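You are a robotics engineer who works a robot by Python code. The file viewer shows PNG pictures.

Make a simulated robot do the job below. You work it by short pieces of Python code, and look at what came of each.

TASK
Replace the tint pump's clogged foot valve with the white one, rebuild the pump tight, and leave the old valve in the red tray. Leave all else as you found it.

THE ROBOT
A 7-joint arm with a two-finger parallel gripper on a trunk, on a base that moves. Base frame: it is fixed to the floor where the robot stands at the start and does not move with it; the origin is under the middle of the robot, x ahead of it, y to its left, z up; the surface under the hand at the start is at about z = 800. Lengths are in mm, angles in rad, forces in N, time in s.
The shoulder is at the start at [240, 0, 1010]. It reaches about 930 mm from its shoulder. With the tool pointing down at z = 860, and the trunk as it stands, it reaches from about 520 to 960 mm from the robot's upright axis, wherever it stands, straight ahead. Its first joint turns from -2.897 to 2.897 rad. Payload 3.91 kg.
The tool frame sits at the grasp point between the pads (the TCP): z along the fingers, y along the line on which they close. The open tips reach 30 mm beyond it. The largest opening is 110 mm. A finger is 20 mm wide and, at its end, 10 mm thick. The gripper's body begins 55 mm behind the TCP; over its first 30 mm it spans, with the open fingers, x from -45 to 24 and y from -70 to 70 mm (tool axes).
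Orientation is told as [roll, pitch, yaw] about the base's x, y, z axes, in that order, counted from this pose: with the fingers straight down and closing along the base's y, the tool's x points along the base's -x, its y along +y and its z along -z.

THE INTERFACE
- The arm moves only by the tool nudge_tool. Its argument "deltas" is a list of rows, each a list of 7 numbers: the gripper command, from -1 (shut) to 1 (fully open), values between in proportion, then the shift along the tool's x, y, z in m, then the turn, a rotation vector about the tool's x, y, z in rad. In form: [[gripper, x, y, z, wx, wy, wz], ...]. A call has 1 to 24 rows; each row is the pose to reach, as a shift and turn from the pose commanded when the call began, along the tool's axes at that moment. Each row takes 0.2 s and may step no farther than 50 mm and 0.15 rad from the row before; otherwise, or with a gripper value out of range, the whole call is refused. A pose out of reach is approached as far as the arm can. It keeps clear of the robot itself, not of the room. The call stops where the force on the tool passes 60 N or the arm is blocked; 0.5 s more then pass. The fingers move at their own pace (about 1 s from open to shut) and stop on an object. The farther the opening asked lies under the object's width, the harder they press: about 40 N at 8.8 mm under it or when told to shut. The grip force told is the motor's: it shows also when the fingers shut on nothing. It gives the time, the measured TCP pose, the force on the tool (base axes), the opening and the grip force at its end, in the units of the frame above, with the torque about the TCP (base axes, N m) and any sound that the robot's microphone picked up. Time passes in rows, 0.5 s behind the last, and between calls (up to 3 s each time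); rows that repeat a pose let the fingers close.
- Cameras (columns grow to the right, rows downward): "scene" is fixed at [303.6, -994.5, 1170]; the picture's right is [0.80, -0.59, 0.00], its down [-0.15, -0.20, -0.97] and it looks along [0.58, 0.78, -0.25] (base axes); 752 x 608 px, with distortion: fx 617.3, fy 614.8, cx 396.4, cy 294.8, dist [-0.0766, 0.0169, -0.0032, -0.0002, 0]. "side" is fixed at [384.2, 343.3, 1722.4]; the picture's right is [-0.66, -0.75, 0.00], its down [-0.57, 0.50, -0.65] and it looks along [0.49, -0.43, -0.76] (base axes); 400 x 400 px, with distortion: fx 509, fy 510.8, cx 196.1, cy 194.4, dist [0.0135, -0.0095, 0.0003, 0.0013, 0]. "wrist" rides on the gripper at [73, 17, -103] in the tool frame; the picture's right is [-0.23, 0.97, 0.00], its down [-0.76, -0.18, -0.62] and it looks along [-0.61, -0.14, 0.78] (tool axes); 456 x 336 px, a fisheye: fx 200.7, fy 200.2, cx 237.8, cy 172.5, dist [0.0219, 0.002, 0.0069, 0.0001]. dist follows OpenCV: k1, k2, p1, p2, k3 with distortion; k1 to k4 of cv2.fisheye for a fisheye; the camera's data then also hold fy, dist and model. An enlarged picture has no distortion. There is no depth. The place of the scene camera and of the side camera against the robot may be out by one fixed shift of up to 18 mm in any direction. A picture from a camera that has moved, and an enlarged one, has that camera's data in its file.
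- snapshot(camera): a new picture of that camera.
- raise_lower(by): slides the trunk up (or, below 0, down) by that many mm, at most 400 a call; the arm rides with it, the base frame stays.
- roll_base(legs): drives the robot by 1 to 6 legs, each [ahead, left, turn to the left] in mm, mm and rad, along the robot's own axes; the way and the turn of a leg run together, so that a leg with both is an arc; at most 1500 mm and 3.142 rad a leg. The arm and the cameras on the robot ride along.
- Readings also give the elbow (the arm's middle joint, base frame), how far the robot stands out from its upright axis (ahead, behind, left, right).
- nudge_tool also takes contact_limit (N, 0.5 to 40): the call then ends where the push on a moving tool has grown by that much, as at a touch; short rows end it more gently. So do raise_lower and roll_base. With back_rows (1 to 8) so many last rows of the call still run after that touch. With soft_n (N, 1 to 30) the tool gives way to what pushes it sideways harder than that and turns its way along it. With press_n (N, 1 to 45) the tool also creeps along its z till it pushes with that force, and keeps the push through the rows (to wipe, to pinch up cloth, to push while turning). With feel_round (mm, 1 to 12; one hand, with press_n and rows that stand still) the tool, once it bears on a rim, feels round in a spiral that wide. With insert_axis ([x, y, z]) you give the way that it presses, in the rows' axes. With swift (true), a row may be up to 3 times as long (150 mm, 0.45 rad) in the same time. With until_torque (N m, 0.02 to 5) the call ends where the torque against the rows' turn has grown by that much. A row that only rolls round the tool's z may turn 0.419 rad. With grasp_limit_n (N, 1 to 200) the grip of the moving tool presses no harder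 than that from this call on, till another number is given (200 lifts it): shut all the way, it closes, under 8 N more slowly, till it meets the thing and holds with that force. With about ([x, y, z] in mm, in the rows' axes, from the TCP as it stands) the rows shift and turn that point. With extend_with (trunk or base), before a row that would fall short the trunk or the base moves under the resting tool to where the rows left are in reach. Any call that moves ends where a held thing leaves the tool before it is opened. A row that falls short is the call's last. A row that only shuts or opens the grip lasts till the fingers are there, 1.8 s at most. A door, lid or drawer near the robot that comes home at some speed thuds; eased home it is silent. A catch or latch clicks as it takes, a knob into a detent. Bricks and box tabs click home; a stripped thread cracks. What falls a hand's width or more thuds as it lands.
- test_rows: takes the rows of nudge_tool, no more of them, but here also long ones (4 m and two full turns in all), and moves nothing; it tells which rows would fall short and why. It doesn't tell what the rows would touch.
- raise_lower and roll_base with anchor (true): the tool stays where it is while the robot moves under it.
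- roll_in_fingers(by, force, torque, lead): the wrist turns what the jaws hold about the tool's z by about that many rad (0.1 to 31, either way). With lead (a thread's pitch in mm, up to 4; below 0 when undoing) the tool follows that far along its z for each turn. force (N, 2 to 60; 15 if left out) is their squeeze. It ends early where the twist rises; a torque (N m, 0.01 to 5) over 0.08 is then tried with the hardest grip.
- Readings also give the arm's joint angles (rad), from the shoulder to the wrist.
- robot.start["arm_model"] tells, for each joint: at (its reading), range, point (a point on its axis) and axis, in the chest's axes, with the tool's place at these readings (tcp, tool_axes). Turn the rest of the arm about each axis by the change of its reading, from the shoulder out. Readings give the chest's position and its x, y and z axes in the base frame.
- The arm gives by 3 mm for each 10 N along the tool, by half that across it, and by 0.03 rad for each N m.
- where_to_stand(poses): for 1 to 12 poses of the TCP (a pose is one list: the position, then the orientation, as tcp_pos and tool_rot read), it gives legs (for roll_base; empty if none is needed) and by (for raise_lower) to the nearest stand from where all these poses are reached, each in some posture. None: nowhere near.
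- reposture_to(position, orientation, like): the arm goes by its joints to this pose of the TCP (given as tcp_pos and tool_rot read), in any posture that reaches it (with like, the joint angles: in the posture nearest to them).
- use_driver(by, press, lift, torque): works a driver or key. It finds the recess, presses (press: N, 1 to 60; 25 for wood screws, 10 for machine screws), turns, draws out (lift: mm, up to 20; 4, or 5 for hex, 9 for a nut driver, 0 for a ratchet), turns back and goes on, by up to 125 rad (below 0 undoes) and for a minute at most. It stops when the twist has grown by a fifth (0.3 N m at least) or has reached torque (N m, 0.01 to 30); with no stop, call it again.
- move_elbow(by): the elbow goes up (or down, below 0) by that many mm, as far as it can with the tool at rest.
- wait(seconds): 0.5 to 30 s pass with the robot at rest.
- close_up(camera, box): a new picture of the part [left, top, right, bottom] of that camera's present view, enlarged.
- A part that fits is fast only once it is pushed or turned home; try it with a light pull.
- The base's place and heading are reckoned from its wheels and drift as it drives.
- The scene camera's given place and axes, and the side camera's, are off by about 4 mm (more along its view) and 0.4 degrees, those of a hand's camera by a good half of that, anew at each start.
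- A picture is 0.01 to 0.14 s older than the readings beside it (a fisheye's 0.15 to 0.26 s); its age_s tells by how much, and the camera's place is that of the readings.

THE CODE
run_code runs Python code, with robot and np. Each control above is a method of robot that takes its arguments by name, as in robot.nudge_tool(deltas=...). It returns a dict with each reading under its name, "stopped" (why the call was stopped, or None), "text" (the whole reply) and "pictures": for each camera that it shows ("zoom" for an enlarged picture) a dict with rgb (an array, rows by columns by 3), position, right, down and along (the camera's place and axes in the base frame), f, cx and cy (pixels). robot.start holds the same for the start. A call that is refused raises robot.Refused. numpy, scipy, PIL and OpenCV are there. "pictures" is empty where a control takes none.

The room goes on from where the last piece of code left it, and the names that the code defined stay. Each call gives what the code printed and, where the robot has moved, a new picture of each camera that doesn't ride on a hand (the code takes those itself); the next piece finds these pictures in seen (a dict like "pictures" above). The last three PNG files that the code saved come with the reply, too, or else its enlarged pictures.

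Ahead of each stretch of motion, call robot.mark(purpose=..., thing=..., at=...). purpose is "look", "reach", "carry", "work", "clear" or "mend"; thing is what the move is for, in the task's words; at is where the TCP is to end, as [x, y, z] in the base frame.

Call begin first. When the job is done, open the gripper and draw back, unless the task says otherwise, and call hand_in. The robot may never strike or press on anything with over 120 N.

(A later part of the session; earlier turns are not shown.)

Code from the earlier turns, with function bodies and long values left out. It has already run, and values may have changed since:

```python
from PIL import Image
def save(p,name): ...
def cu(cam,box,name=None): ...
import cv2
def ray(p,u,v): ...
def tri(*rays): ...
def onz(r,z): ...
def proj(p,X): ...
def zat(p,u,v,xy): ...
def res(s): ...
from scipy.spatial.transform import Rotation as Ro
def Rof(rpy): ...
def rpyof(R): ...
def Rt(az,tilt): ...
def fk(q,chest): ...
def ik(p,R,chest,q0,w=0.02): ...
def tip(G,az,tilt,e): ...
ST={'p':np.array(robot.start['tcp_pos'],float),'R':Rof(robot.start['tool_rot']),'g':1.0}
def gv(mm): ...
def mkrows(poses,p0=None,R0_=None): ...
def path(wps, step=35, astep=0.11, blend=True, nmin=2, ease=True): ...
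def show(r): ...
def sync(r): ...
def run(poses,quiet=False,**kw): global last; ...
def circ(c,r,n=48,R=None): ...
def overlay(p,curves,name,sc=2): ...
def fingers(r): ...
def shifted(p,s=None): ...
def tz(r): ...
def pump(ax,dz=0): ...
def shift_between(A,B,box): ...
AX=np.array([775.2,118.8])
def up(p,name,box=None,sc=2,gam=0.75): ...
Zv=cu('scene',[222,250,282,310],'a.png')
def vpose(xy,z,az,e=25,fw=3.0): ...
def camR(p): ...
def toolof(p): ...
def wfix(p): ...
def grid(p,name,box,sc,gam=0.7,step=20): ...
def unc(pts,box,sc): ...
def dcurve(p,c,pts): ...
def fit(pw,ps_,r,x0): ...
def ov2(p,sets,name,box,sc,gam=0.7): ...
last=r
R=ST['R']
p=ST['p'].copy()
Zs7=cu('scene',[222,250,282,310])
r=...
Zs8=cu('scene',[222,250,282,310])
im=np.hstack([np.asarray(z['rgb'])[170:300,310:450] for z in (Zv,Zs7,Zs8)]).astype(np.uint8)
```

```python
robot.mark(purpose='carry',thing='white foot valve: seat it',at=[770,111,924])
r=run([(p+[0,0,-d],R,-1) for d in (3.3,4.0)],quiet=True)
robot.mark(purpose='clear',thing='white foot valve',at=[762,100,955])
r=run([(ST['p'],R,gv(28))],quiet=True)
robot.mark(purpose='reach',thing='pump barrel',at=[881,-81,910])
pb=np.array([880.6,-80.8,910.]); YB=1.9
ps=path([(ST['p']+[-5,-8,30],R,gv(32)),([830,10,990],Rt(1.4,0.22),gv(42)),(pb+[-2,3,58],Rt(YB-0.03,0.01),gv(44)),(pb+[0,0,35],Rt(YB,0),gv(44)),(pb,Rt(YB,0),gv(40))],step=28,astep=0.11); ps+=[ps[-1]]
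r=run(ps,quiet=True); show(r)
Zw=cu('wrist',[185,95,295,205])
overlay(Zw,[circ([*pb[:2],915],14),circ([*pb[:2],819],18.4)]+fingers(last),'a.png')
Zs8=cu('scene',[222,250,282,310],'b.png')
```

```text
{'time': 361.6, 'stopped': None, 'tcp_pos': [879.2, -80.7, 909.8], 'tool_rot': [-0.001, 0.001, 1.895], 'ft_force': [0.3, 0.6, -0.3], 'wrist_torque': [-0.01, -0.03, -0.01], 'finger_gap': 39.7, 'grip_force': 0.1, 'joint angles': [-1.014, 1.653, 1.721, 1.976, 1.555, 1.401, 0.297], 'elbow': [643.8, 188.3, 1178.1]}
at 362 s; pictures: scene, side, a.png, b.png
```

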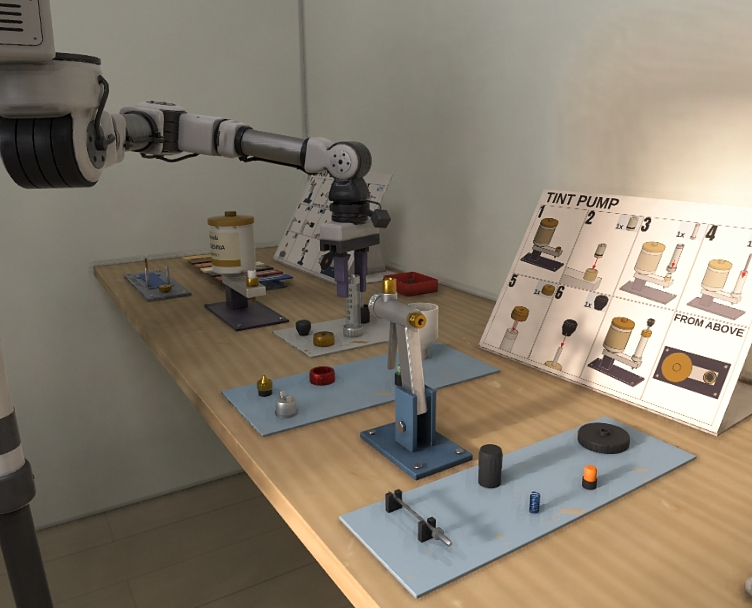

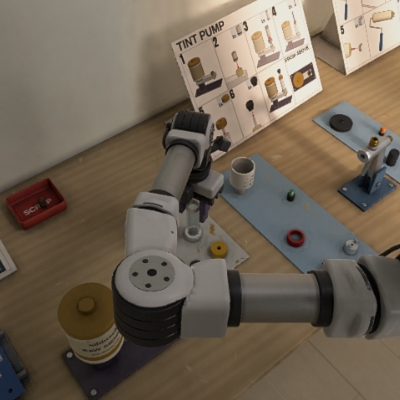

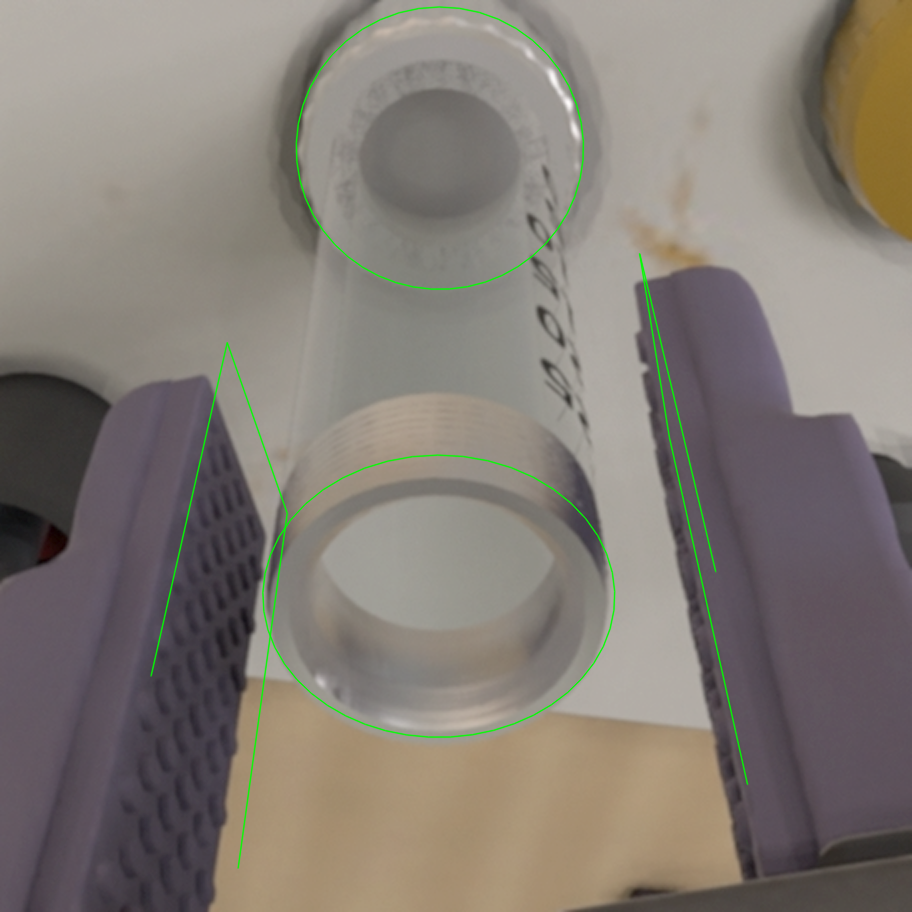

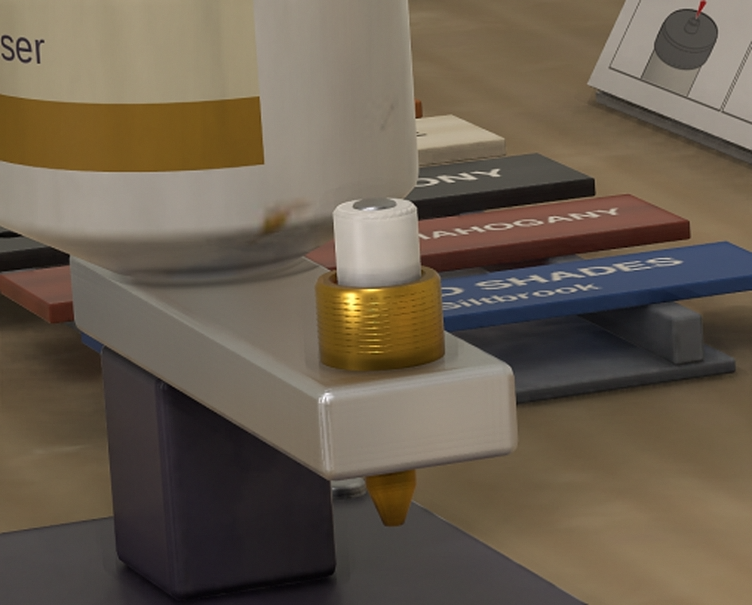

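```python
pb2=ST['p']+[0.2,-0.6,0]
r=run([(pb2,ST['R'],-1)],quiet=True); show(r)
robot.mark(purpose='carry',thing='pump barrel, onto its thread',at=[775,119,989])
YB2=2.9; Rb=Rt(YB2,0)
ps=path([(pb2+[-2,2,40],Rt(YB+0.05,0),-1),([835,10,1025],Rt(2.4,0),-1),([781,105,1030],Rt(2.85,0),-1),([*AX,1014],Rb,-1)],step=30,astep=0.11); ps+=[ps[-1]]
r=run(ps,quiet=True); r=robot.wait(seconds=0.5); last=r; show(r)
Zw=cu('wrist',[205,70,269,134]); Zs=shifted(cu('scene',[222,250,282,310]))
T=np.array(r['tcp_pos'])
ov2(Zw,[((0,255,0),[circ([*AX,874],12),circ([*AX,889.8],12)]),((255,0,0),[circ(T-[0,0,106.3],18.4),circ(T-[0,0,91],18.4)])],'a.png',(0,0,456,456),2)
ov2(Zs,[((0,255,0),[circ([*AX,874],12),circ([*AX,889.8],12)]),((255,0,0),[circ(T-[0,0,106.3],18.4),circ(T-[0,0,91],18.4)])],'b.png',(250,60,510,380),3)
```

```text
{'time': 362.6, 'stopped': None, 'tcp_pos': [881.4, -80.2, 911.1], 'tool_rot': [-0.001, 0.001, 1.895], 'ft_force': [0.2, 0.8, -0.1], 'wrist_torque': [0.03, 0.03, -0.01], 'finger_gap': 27.3, 'grip_force': 40.0, 'joint angles': [-1.011, 1.653, 1.721, 1.972, 1.555, 1.401, 0.297], 'elbow': [645.8, 184.8, 1176.2]}
{'time': 366.2, 'stopped': None, 'tcp_pos': [776.7, 120.3, 1013.6], 'tool_rot': [0.002, 0.003, 2.894], 'ft_force': [-0.2, -0.5, -1.5], 'wrist_torque': [0.02, 0.01, 0.0], 'finger_gap': 27.3, 'grip_force': 40.4, 'joint angles': [-1.628, 1.803, 1.517, 2.103, 1.342, 1.494, -0.218], 'elbow': [442.2, 250.5, 1237.3]}
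at 366 s; pictures: scene, side, a.png, b.png
```

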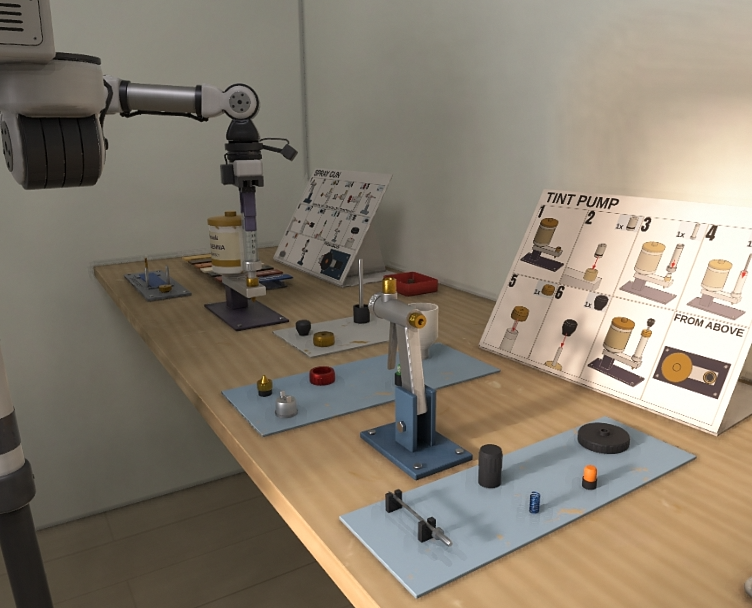

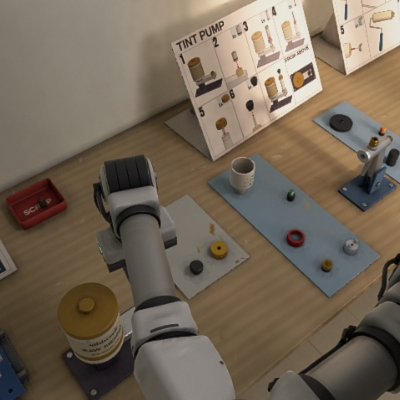

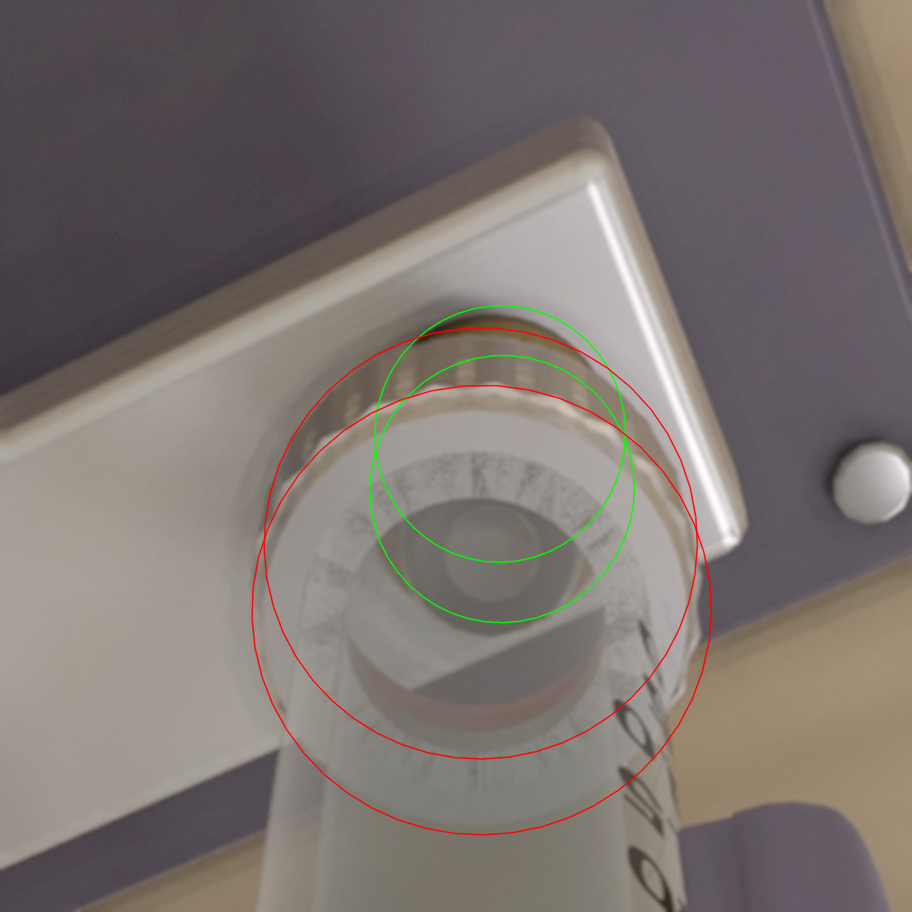

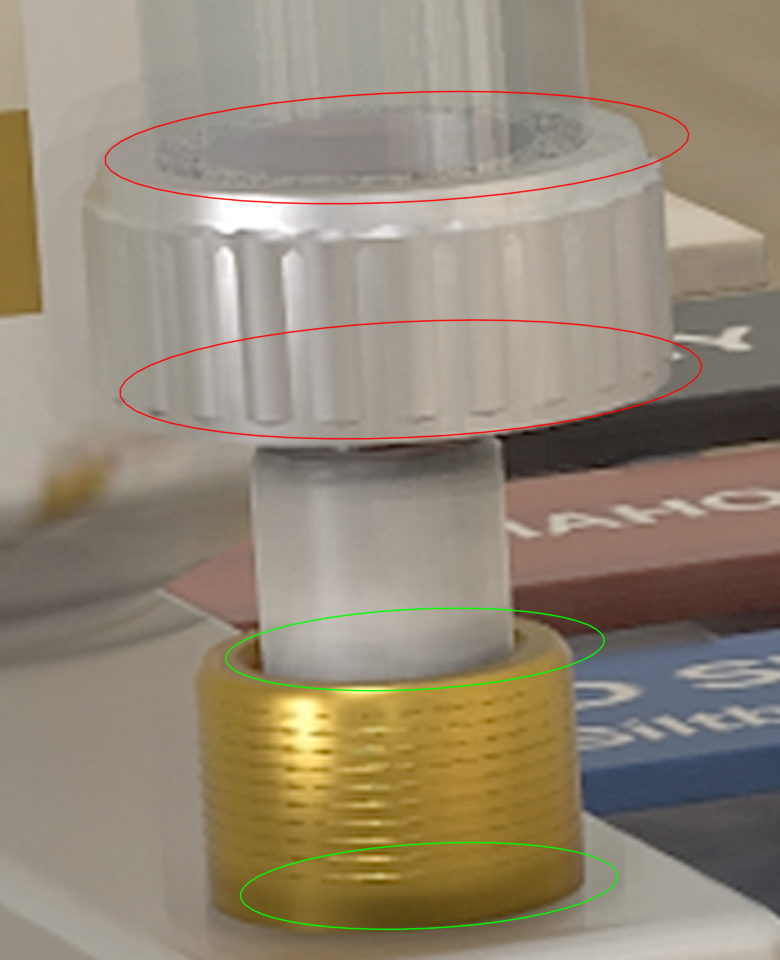

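```python
p=ST['p']+[-1.27,-0.7,0]; R=ST['R']
r=run([(p+[0,0,-d],R,-1) for d in (3,8,13,16,18.5,21,23,25,26.5,28,29.5)],contact_limit=5,quiet=True); show(r)
Zn3=cu('scene',[205,220,305,300],'b.png')
```

```text
time: 368.7
tcp_pos: [774.1, 118.6, 988.9]
tool_rot: [0.002, 0.001, 2.892]
ft_force: [0.4, -0.8, 0.4]
wrist_torque: [0.0, 0.0, 0.0]
finger_gap: 27.3
grip_force: 40.2
joint angles: [-1.627, 1.778, 1.569, 2.121, 1.391, 1.463, -0.232]
elbow: [442.9, 253.3, 1227.0]
joints allow a turn about the tool's z of: [3.142, -2.269]
trunk travel left (down, up): [-667.0, 16.0]
robot x, y, heading: [186.8, -100.7, 0.008]
stands out: [683.0, 340.0, 425.0, 340.0]
chest position: [325.0, -100.3, 1151.1]
chest axes: [[1.0, 0.0058, 0.0], [-0.0058, 1.0, 0.0], [0.0, 0.0, 1.0]]
stopped in row 10: the force on the tool changed by as much as was asked; the commanded pose now lies on the row's line, as far along as the tool got
{'time': 368.7, 'stopped': "stopped in row 10: the force on the tool changed by as much as was asked; the commanded pose now lies on the row's line, as far along as the tool got", 'tcp_pos': [774.1, 118.6, 988.9], 'tool_rot': [0.002, 0.001, 2.892], 'ft_force': [0.4, -0.8, 0.4], 'wrist_torque': [0.0, 0.0, 0.0], 'finger_gap': 27.3, 'grip_force': 40.2, 'joint angles': [-1.627, 1.778, 1.569, 2.121, 1.391, 1.463, -0.232], 'elbow': [442.9, 253.3, 1227.0]}
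at 369 s; pictures: scene, side, b.png
```

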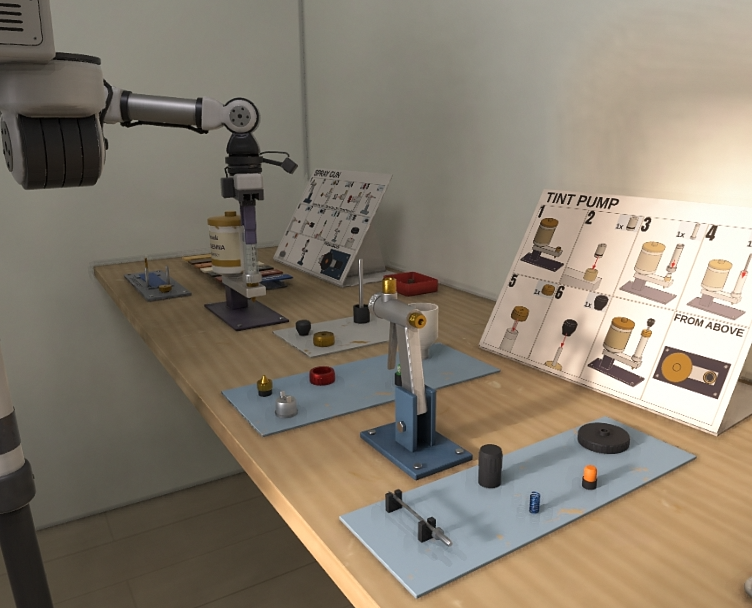

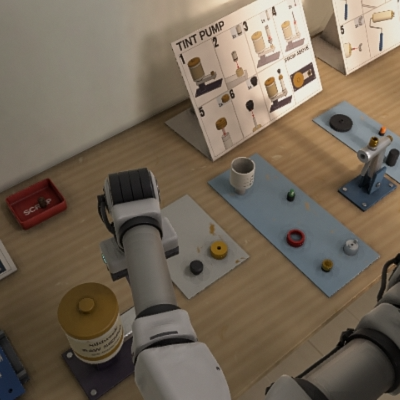

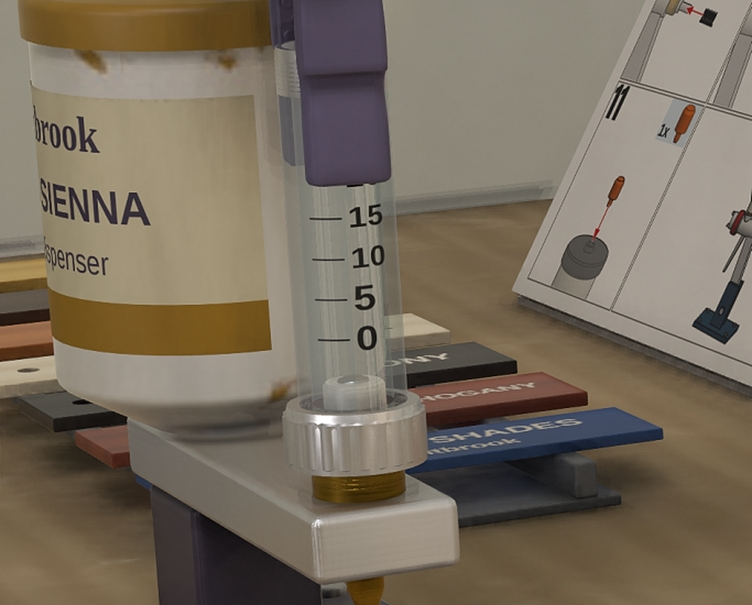

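```python
robot.mark(purpose='work',thing='pump barrel: screw on',at=[775,119,984])
def roll(da,dz=0,g=-1,step=0.4,**kw):
    # turn about the tool's z by da (positive = tighten), optional sink dz (mm)
    n=int(np.ceil(abs(da)/step)); p0=ST['p'].copy(); Ra=ST['R'].copy()
    rows=[[float(g),0,0,dz*(i+1)/n/1000,0,0,da*(i+1)/n] for i in range(n)]
    global last
    r=robot.nudge_tool(deltas=rows,**kw); last=r
    if r['stopped']: print(r['text']); sync(r)
    else: ST['p']=p0+Ra[:,2]*dz; ST['R']=Ra@Ro.from_rotvec([0,0,da]).as_matrix()
    ST['g']=g
    return r
r=run([(ST['p']+[0,0,-1.2],ST['R'],-1)],quiet=True)
r=roll(2.8,dz=0.6,step=0.14,until_torque=0.2); show(r)
Zn3=cu('scene',[205,220,305,300],'b.png')
```

```text
{'time': 373.5, 'stopped': None, 'tcp_pos': [775.3, 118.4, 988.6], 'tool_rot': [-0.002, 0.003, 0.098], 'ft_force': [0.1, -3.5, 2.5], 'wrist_torque': [0.01, 0.05, 0.03], 'finger_gap': 27.3, 'grip_force': 40.5, 'joint angles': [-1.618, 1.646, 1.497, 2.117, 1.466, 1.593, 2.546], 'elbow': [442.5, 262.0, 1183.9]}
at 373 s; pictures: scene, side, b.png
```

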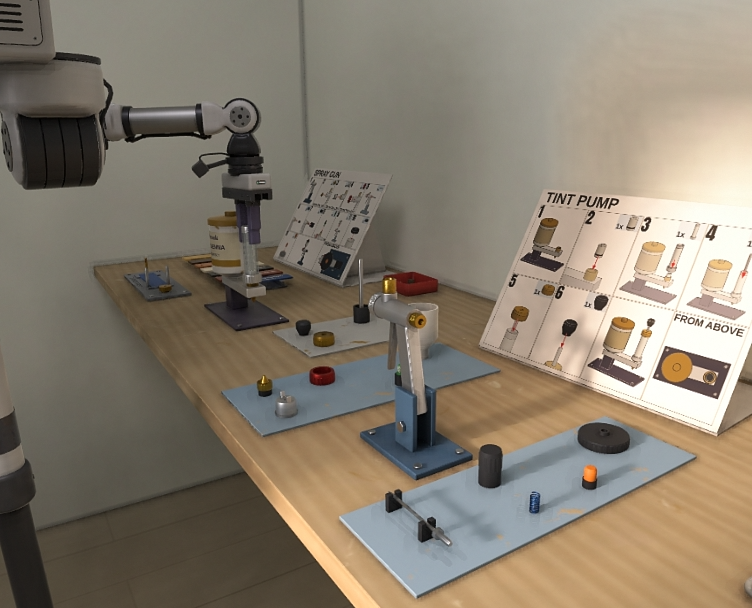

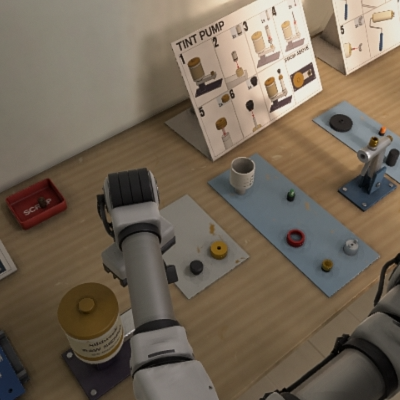

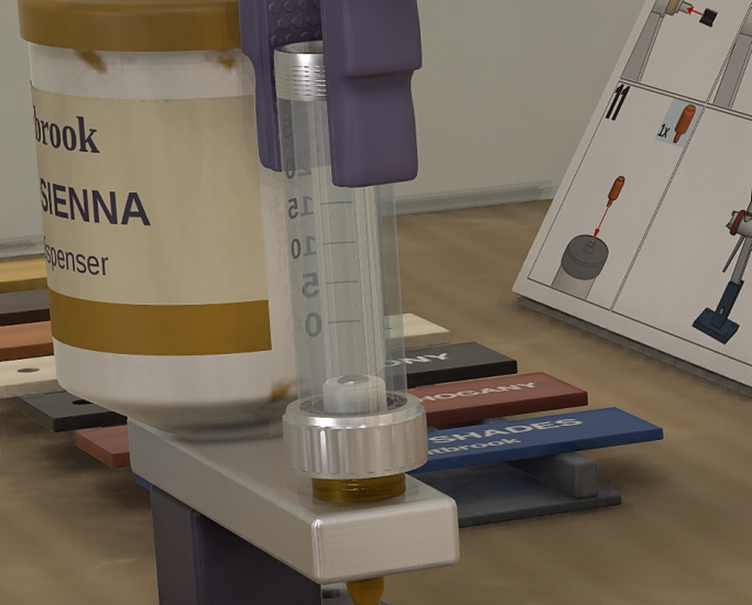

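```python
def regrip(back,gap,shift=(0,0,0)):
    r=run([(ST['p']+np.array(shift),ST['R'],gv(gap))],quiet=True) if any(shift) else None
    r=run([(ST['p'],ST['R'],gv(gap))],quiet=True)
    r=roll(-back,g=gv(gap),step=0.41)
    r=run([(ST['p'],ST['R'],-1)],quiet=True)
    return r
def bscene():
    return np.asarray(cu('scene',[205,220,305,300])['rgb'])[0:530,240:470]
ims=[]
r=run([(ST['p']+[0,-0.3,0.5],ST['R'],gv(38))],quiet=True)
r=roll(-5.3,g=gv(38),step=0.41); r=run([(ST['p'],ST['R'],-1)],quiet=True); show(r)
r=roll(5.55,step=0.4,until_torque=0.25); show(r); ims.append(bscene())
if not r['stopped']:
    r=run([(ST['p']+[0,0,-1.3],ST['R'],gv(38))],quiet=True)
    r=roll(-5.55,g=gv(38),step=0.41); r=run([(ST['p'],ST['R'],-1)],quiet=True); show(r)
    r=roll(5.55,step=0.4,until_torque=0.25); show(r); ims.append(bscene())
Image.fromarray(np.hstack(ims).astype(np.uint8)).save('a.png')
```

```text
{'time': 378.5, 'stopped': None, 'tcp_pos': [774.1, 119.1, 988.1], 'tool_rot': [0.005, -0.004, -0.89], 'ft_force': [0.9, 0.4, 0.2], 'wrist_torque': [0.02, 0.03, 0.01], 'finger_gap': 27.1, 'grip_force': 39.6, 'joint angles': [-1.62, 1.944, 1.669, 2.126, 1.297, 1.293, -2.697], 'elbow': [442.9, 238.7, 1276.8]}
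{'time': 381.8, 'stopped': None, 'tcp_pos': [775.1, 118.3, 986.7], 'tool_rot': [-0.001, 0.001, -0.16], 'ft_force': [-1.5, -2.5, 0.3], 'wrist_torque': [0.14, 0.14, 0.01], 'finger_gap': 27.1, 'grip_force': 40.4, 'joint angles': [-1.618, 1.618, 1.482, 2.121, 1.484, 1.621, 2.801], 'elbow': [442.7, 263.7, 1170.2]}
{'time': 386.6, 'stopped': None, 'tcp_pos': [775.3, 118.4, 986.3], 'tool_rot': [0.004, 0.001, -0.892], 'ft_force': [-0.3, 0.4, 0.2], 'wrist_torque': [0.0, -0.05, 0.02], 'finger_gap': 27.2, 'grip_force': 39.8, 'joint angles': [-1.616, 1.929, 1.663, 2.124, 1.309, 1.309, -2.7], 'elbow': [444.3, 238.6, 1272.8]}
{'time': 389.8, 'stopped': None, 'tcp_pos': [774.0, 119.0, 985.0], 'tool_rot': [-0.004, 0.002, -0.156], 'ft_force': [-1.3, -3.5, -0.1], 'wrist_torque': [0.12, 0.13, 0.03], 'finger_gap': 27.2, 'grip_force': 39.7, 'joint angles': [-1.616, 1.604, 1.494, 2.122, 1.499, 1.62, 2.796], 'elbow': [442.9, 260.6, 1167.5]}
at 390 s; pictures: scene, side, a.png
```

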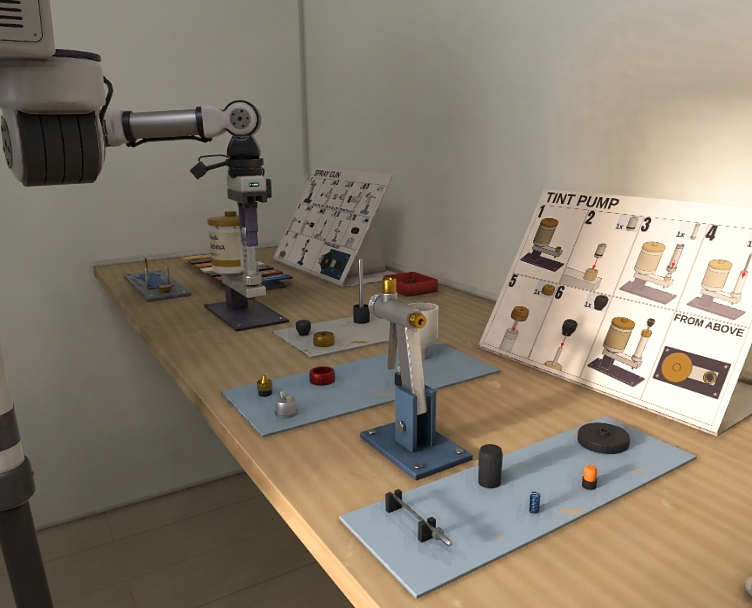

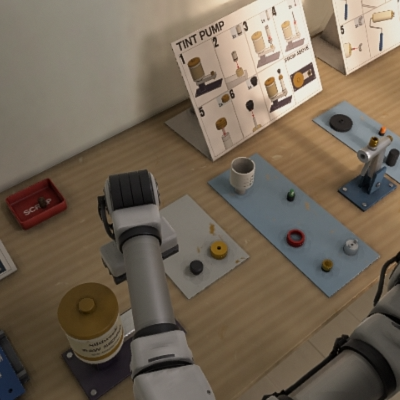

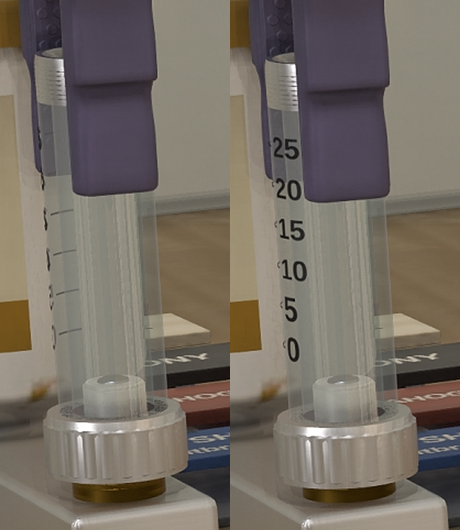

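```python
r=run([(ST['p']+[-0.1,-0.2,-1.2],ST['R'],gv(38))],quiet=True)
r=roll(-5.55,g=gv(38),step=0.41); r=run([(ST['p'],ST['R'],-1)],quiet=True); show(r)
r=roll(3.6,step=0.4,until_torque=0.22); show(r)
if not r['stopped']:
    r=roll(1.95,step=0.09,until_torque=0.25); show(r)
Zn3=cu('scene',[205,220,305,300],'b.png')
```

```text
{'time': 394.7, 'stopped': None, 'tcp_pos': [774.8, 120.1, 985.2], 'tool_rot': [0.003, -0.002, -0.885], 'ft_force': [0.7, 1.3, 0.4], 'wrist_torque': [0.01, 0.0, 0.04], 'finger_gap': 26.5, 'grip_force': 40.2, 'joint angles': [-1.62, 1.913, 1.653, 2.124, 1.318, 1.323, -2.71], 'elbow': [440.2, 242.1, 1269.5]}
{'time': 396.9, 'stopped': None, 'tcp_pos': [775.8, 118.1, 985.4], 'tool_rot': [0.001, 0.001, 1.794], 'ft_force': [2.1, -2.7, 0.1], 'wrist_torque': [0.24, 0.18, 0.04], 'finger_gap': 26.5, 'grip_force': 40.3, 'joint angles': [-1.62, 1.682, 1.518, 2.121, 1.447, 1.559, 0.852], 'elbow': [442.2, 257.9, 1191.4]}
time: 400.7
tcp_pos: [775.4, 118.2, 985.0]
tool_rot: [0.003, 0.0, 0.509]
ft_force: [0.5, 0.8, 0.8]
wrist_torque: [0.02, -0.01, -0.29]
finger_gap: 26.5
grip_force: 39.9
joint angles: [-1.618, 1.637, 1.494, 2.122, 1.475, 1.604, 2.129]
elbow: [440.8, 261.2, 1174.5]
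joints allow a turn about the tool's z of: [0.873, -5.061]
trunk travel left (down, up): [-664.0, 19.0]
robot x, y, heading: [186.8, -100.6, 0.008]
stands out: [639.0, 340.0, 427.0, 340.0]
chest position: [324.6, -99.9, 1150.2]
chest axes: [[1.0, 0.0059, 0.0], [-0.0059, 1.0, 0.0001], [0.0, -0.0001, 1.0]]
stopped in row 15: the torque grew by the amount asked; the commanded pose is now the measured one
{'time': 400.7, 'stopped': 'stopped in row 15: the torque grew by the amount asked; the commanded pose is now the measured one', 'tcp_pos': [775.4, 118.2, 985.0], 'tool_rot': [0.003, 0.0, 0.509], 'ft_force': [0.5, 0.8, 0.8], 'wrist_torque': [0.02, -0.01, -0.29], 'finger_gap': 26.5, 'grip_force': 39.9, 'joint angles': [-1.618, 1.637, 1.494, 2.122, 1.475, 1.604, 2.129], 'elbow': [440.8, 261.2, 1174.5]}
at 401 s; pictures: scene, side, b.png
```

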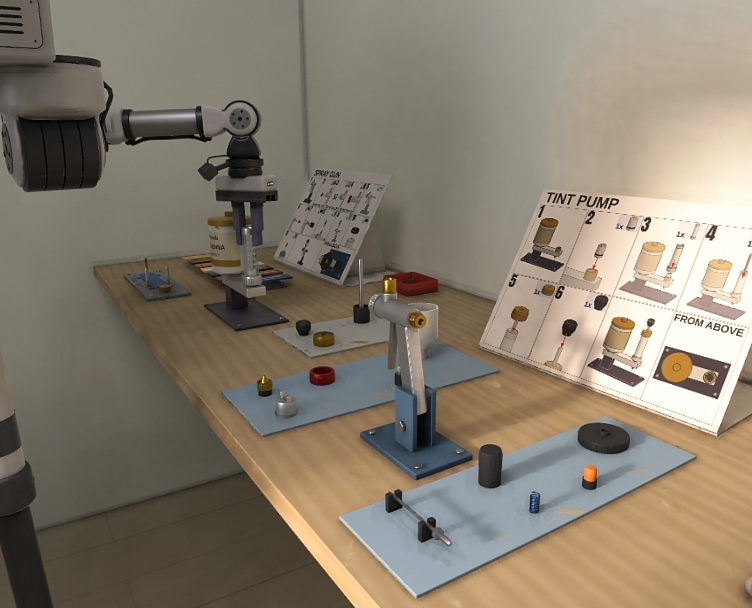

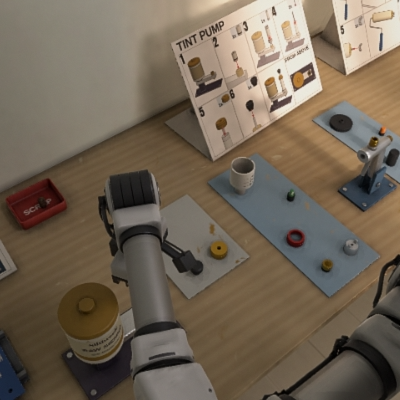

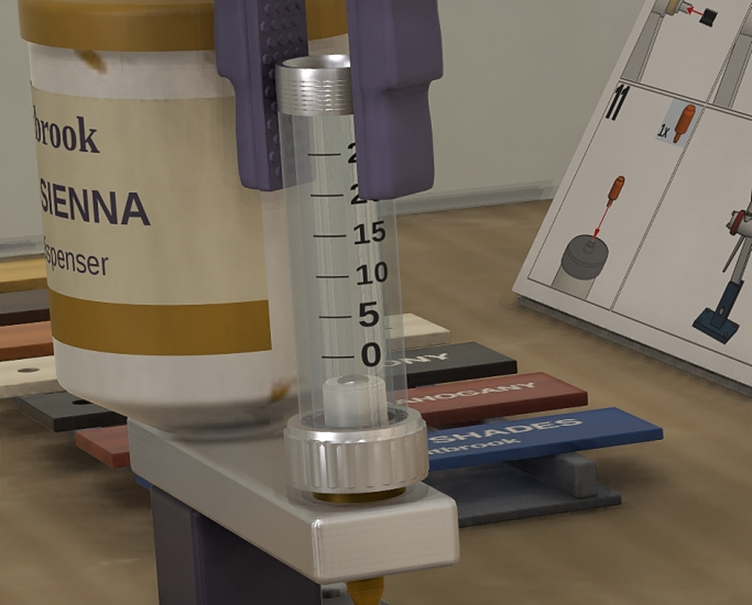

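```python
tot=0
for da in (0.08,0.08,0.08,0.08,0.08,0.08,0.08):
    r=roll(da,step=0.05); tot+=da
    print(round(tot,2),r['tool_rot'],r['wrist_torque'],r['ft_force'],r['joint angles'][6],'heard' in r['text'])
    if r['wrist_torque'][2]>0.42 or 'heard' in r['text']: break
Zn3=cu('scene',[205,220,305,300],'b.png')
```

```text
0.08 [0.001, 0.0, 0.452] [-0.02, 0.03, 0.28] [-0.3, -1.1, 0.4] 2.187 False
0.16 [0.003, 0.0, 0.389] [-0.01, -0.06, 0.71] [-0.4, -1.3, -0.3] 2.25 False
at 402 s; pictures: scene, side, b.png
```

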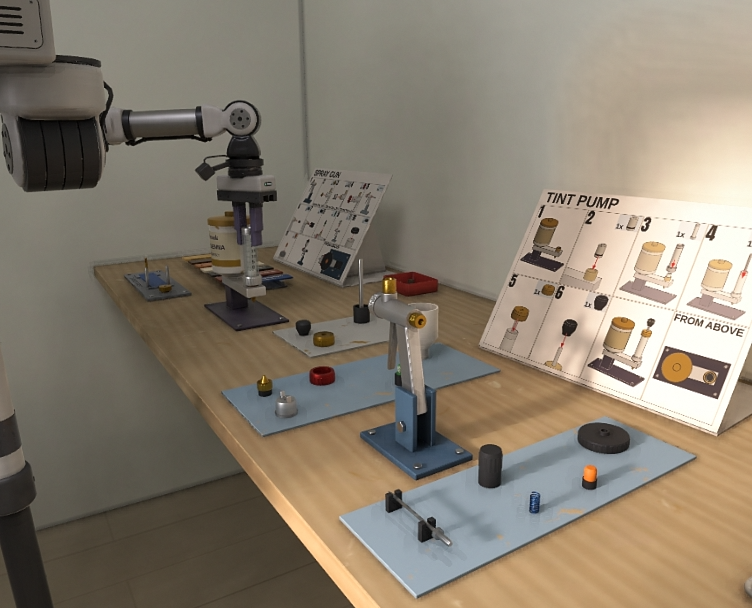

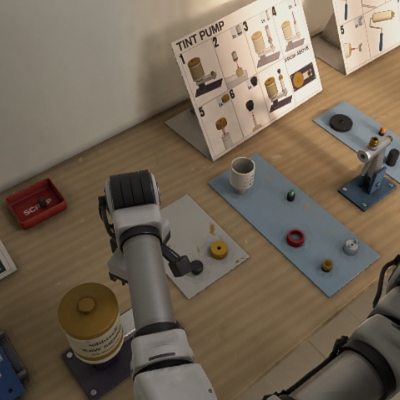

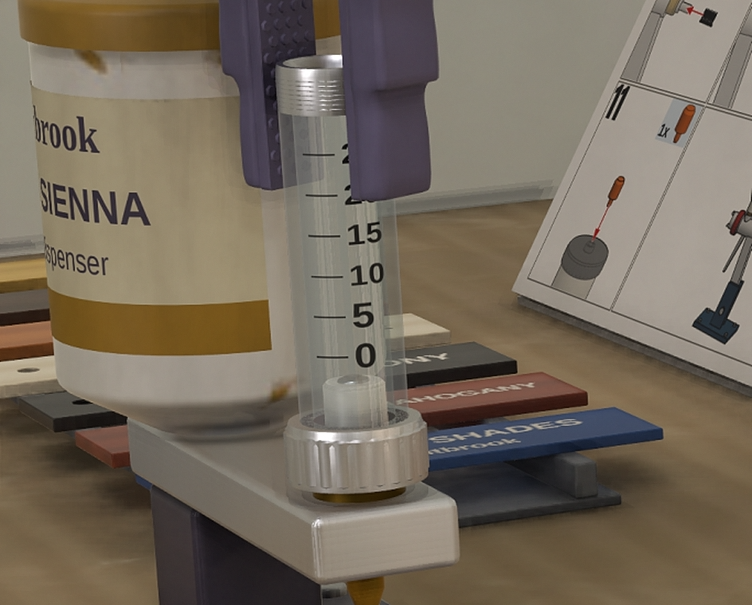

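```python
robot.mark(purpose='clear',thing='pump barrel',at=[775,119,1030])
r=run([(ST['p'],ST['R'],gv(40))],quiet=True); show(r)
robot.mark(purpose='reach',thing='piston rod',at=[938,-22,928])
y0=rpyof(ST['R'])[2]; YP=1.75
pp=np.array([937.8,-21.8,928.])
ps=path([([775.5,118,1026],Rt(y0+0.1,0),gv(40)),([850,55,1030],Rt(1.0,0),gv(34)),(pp+[-4,4,52],Rt(YP-0.08,0),gv(28)),(pp+[0,0,30],Rt(YP,0),gv(28)),(pp,Rt(YP,0),gv(24))],step=28,astep=0.125); ps+=[ps[-1]]
r=run(ps,quiet=True); show(r)
Zw=cu('wrist',[185,85,295,195])
overlay(Zw,[circ([*pp[:2],836],16),circ([*pp[:2],926],3.5)]+fingers(last),'a.png')
Zs=cu('scene',[330,230,400,330],'b.png')
```

```text
{'time': 402.9, 'stopped': None, 'tcp_pos': [775.5, 118.3, 985.0], 'tool_rot': [0.003, 0.0, 0.362], 'ft_force': [-0.3, 0.9, 0.5], 'wrist_torque': [0.0, -0.03, -0.01], 'finger_gap': 39.5, 'grip_force': 0.1, 'joint angles': [-1.618, 1.632, 1.492, 2.122, 1.478, 1.607, 2.274], 'elbow': [444.4, 258.0, 1174.6]}
{'time': 406.5, 'stopped': None, 'tcp_pos': [939.4, -19.5, 928.6], 'tool_rot': [0.006, 0.005, 1.763], 'ft_force': [0.1, -0.6, 0.0], 'wrist_torque': [0.02, 0.01, -0.02], 'finger_gap': 24.8, 'grip_force': 0.1, 'joint angles': [-1.005, 1.679, 1.703, 1.728, 1.478, 1.424, 0.677], 'elbow': [645.4, 186.6, 1182.0]}
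at 407 s; pictures: scene, side, a.png, b.png
```

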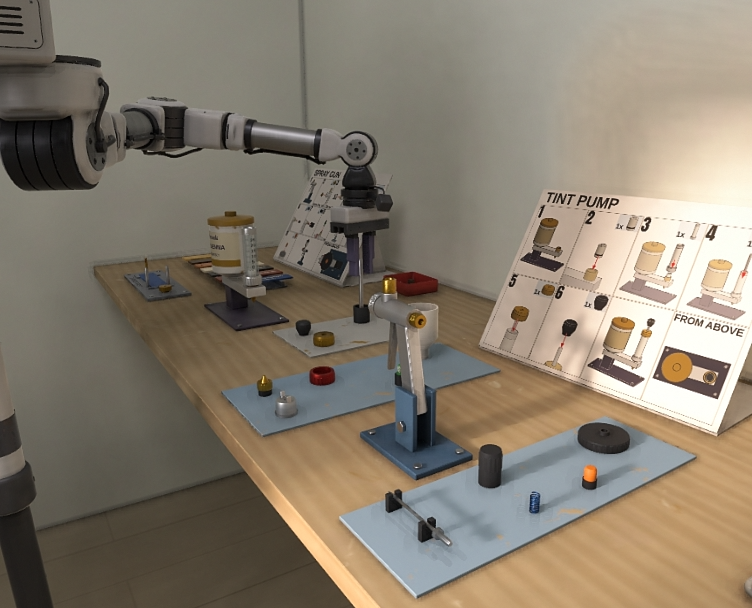

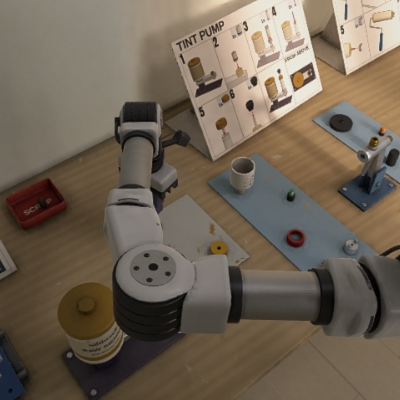

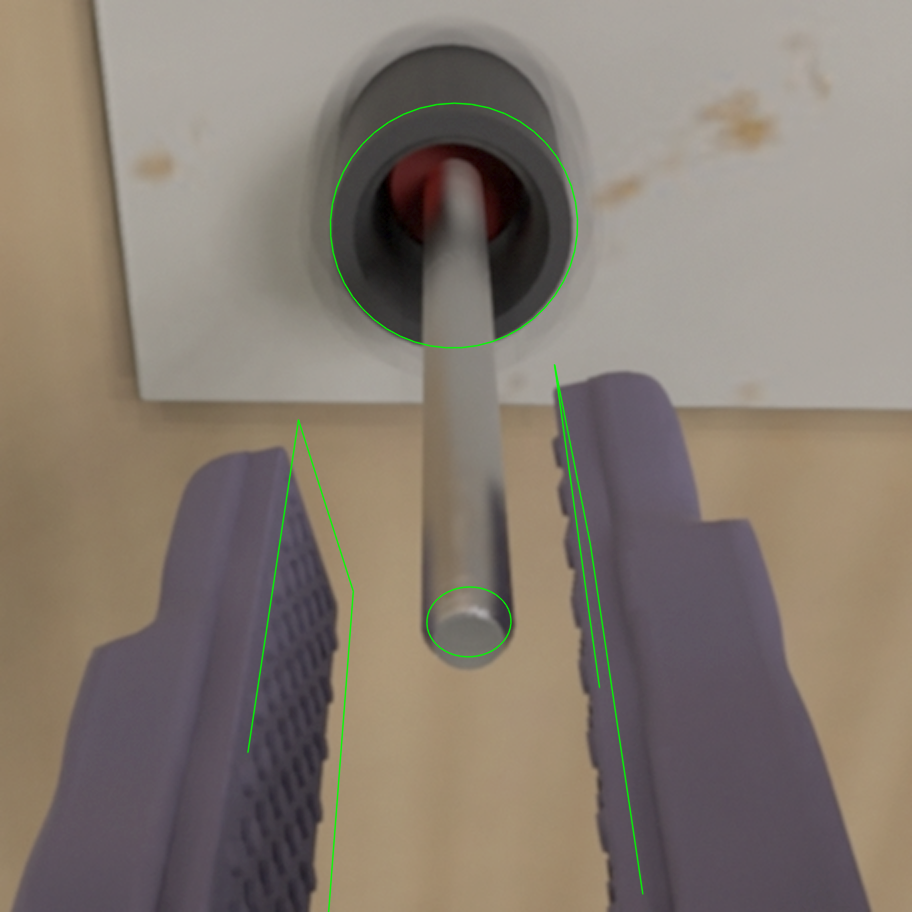

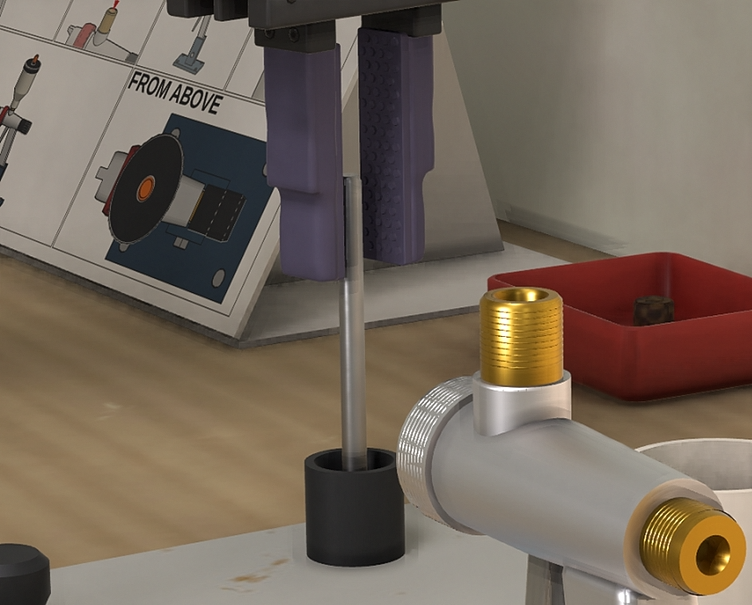

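```python
sync(last); R=Rt(YP,0)
p=np.array([938.0,-21.0,928.2])
r=run([(p,R,gv(16)),(p,R,-1)],quiet=True); show(r)
robot.mark(purpose='carry',thing='piston, into the barrel',at=[775,119,1028])
Rb=Rt(2.9,0)
ps=[(p+[0,0,d],R,-1) for d in (5,15,28,42)]
ST0=dict(ST); ST['p']=ps[-1][0]
ps+=path([([915,0,1050],Rt(2.0,0),-1),([840,65,1135],Rt(2.5,0),-1),([782,112,1135],Rt(2.87,0),-1),([*AX,1119],Rb,-1)],step=32,astep=0.12); ps+=[ps[-1]]
ST.update(ST0)
r=run(ps,quiet=True); r=robot.wait(seconds=0.5); last=r; show(r)
Zw=cu('wrist',[205,70,269,134]); Zs=shifted(cu('scene',[218,195,278,255]))
T=np.array(r['tcp_pos'])
sets=[((0,255,0),[circ([*AX,989],14),circ([*AX,989],11)]),((255,0,0),[circ(T-[0,0,121.5],10),circ(T-[0,0,109.5],10)])]
ov2(Zw,sets,'a.png',(0,0,456,456),2)
ov2(Zs,sets,'b.png',(250,160,510,420),3)
```

```text
{'time': 407.4, 'stopped': None, 'tcp_pos': [937.7, -20.8, 927.8], 'tool_rot': [-0.003, -0.004, 1.748], 'ft_force': [-0.4, 0.0, 0.2], 'wrist_torque': [-0.01, 0.03, 0.01], 'finger_gap': 7.1, 'grip_force': 39.7, 'joint angles': [-1.007, 1.682, 1.707, 1.744, 1.489, 1.421, 0.674], 'elbow': [645.5, 182.8, 1181.1]}
{'time': 411.8, 'stopped': None, 'tcp_pos': [773.5, 117.6, 1117.7], 'tool_rot': [-0.007, 0.004, 2.896], 'ft_force': [0.7, -0.1, -1.3], 'wrist_torque': [0.02, -0.01, 0.02], 'finger_gap': 7.1, 'grip_force': 40.1, 'joint angles': [-1.648, 1.927, 1.306, 2.018, 1.143, 1.637, -0.182], 'elbow': [430.5, 234.4, 1279.7]}
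at 412 s; pictures: scene, side, a.png, b.png
```

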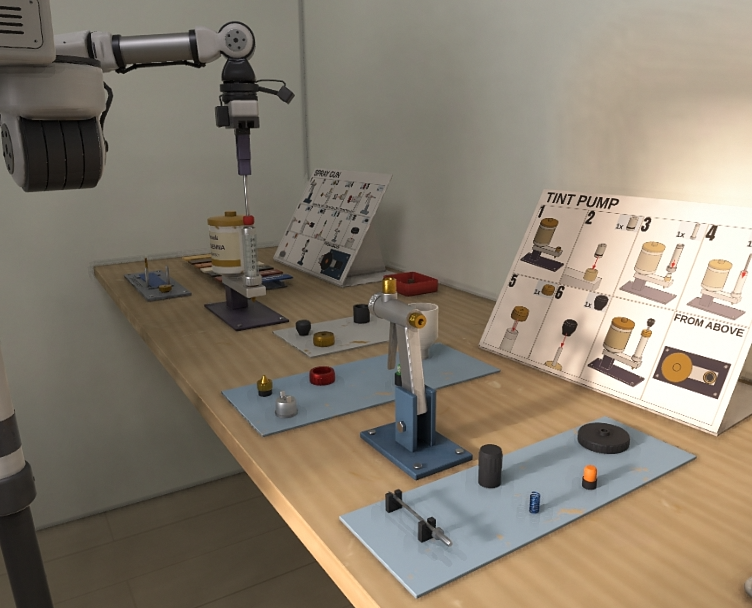

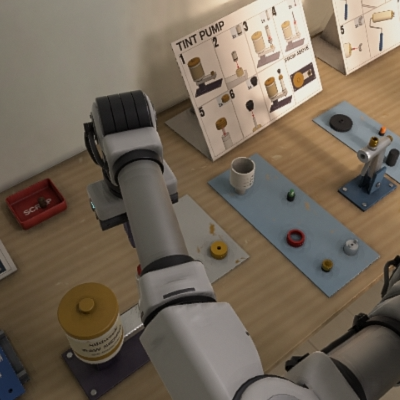

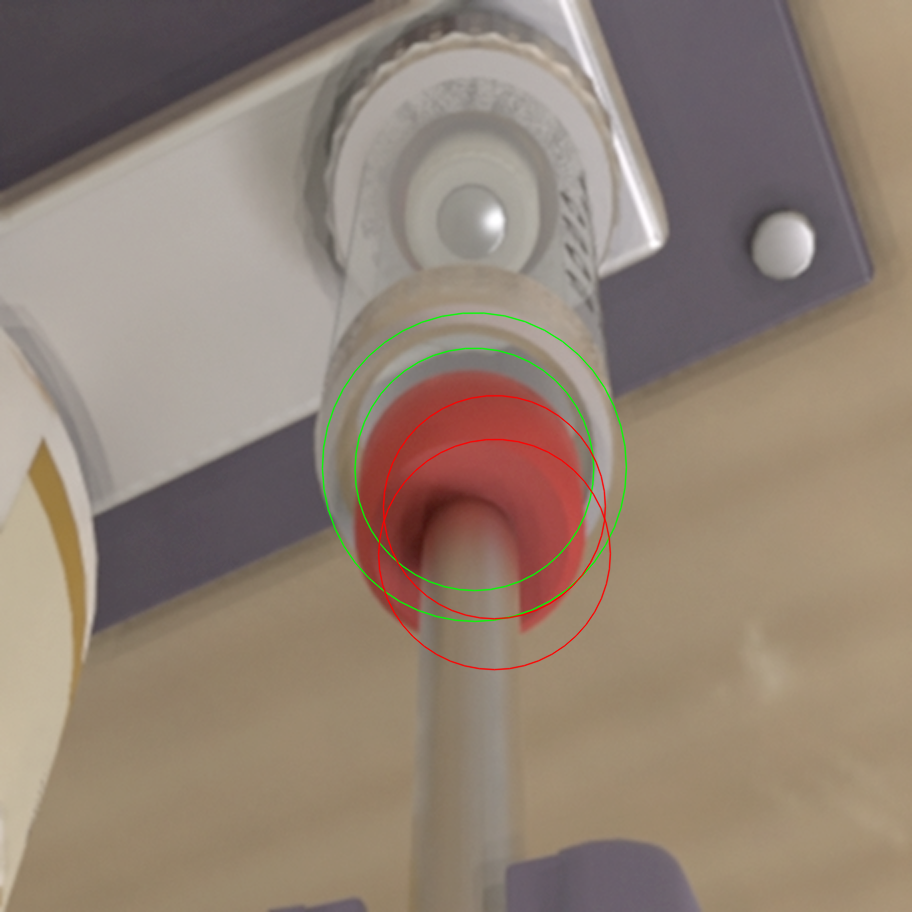

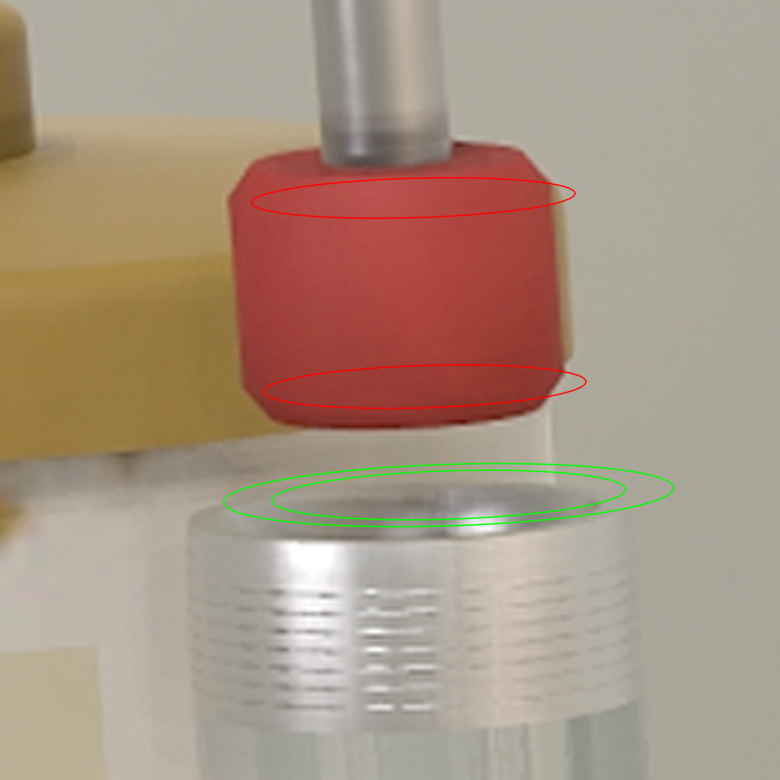

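```python
p=ST['p']+[-0.05,0.2,0]; R=ST['R']
r=run([(p+[0,0,-d],R,-1) for d in (3,6,9,13,18)],contact_limit=4,quiet=True); show(r)
if not r['stopped']:
    r=run([(p+[0,0,-d],R,-1) for d in (28,42,56,70,80)],quiet=True); show(r)
    r=run([(p+[0,0,-d],R,-1) for d in (84,87,89.5,92,94.5)],contact_limit=3,quiet=True); show(r)
Zn3=cu('scene',[200,190,310,300],'b.png')
```

```text
{'time': 413.3, 'stopped': None, 'tcp_pos': [773.8, 118.8, 1099.1], 'tool_rot': [-0.007, 0.004, 2.896], 'ft_force': [0.0, -0.6, -0.5], 'wrist_torque': [-0.03, 0.01, -0.04], 'finger_gap': 7.1, 'grip_force': 39.5, 'joint angles': [-1.648, 1.906, 1.34, 2.04, 1.176, 1.611, -0.188], 'elbow': [433.9, 238.0, 1276.9]}
{'time': 414.8, 'stopped': None, 'tcp_pos': [773.5, 118.4, 1037.3], 'tool_rot': [-0.004, 0.004, 2.896], 'ft_force': [0.0, 0.3, -0.6], 'wrist_torque': [0.0, 0.02, 0.01], 'finger_gap': 7.1, 'grip_force': 39.8, 'joint angles': [-1.641, 1.84, 1.461, 2.1, 1.292, 1.525, -0.216], 'elbow': [434.4, 246.7, 1249.5]}
time: 416.4
tcp_pos: [774.4, 117.9, 1028.2]
tool_rot: [-0.006, 0.004, 2.895]
ft_force: [-1.3, 0.0, 0.5]
wrist_torque: [0.0, 0.05, -0.01]
finger_gap: 7.1
grip_force: 39.9
joint angles: [-1.637, 1.829, 1.482, 2.107, 1.311, 1.513, -0.223]
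elbow: [435.8, 247.8, 1244.6]
joints allow a turn about the tool's z of: [3.142, -1.222]
trunk travel left (down, up): [-664.0, 19.0]
robot x, y, heading: [186.8, -100.7, 0.008]
stands out: [682.0, 340.0, 422.0, 340.0]
chest position: [324.5, -99.9, 1150.1]
chest axes: [[1.0, 0.0058, 0.0001], [-0.0058, 1.0, 0.0], [-0.0001, 0.0, 1.0]]
stopped in row 5: the force on the tool changed by as much as was asked; the commanded pose now lies on the row's line, as far along as the tool got
{'time': 416.4, 'stopped': "stopped in row 5: the force on the tool changed by as much as was asked; the commanded pose now lies on the row's line, as far along as the tool got", 'tcp_pos': [774.4, 117.9, 1028.2], 'tool_rot': [-0.006, 0.004, 2.895], 'ft_force': [-1.3, 0.0, 0.5], 'wrist_torque': [0.0, 0.05, -0.01], 'finger_gap': 7.1, 'grip_force': 39.9, 'joint angles': [-1.637, 1.829, 1.482, 2.107, 1.311, 1.513, -0.223], 'elbow': [435.8, 247.8, 1244.6]}
at 416 s; pictures: scene, side, b.png
```

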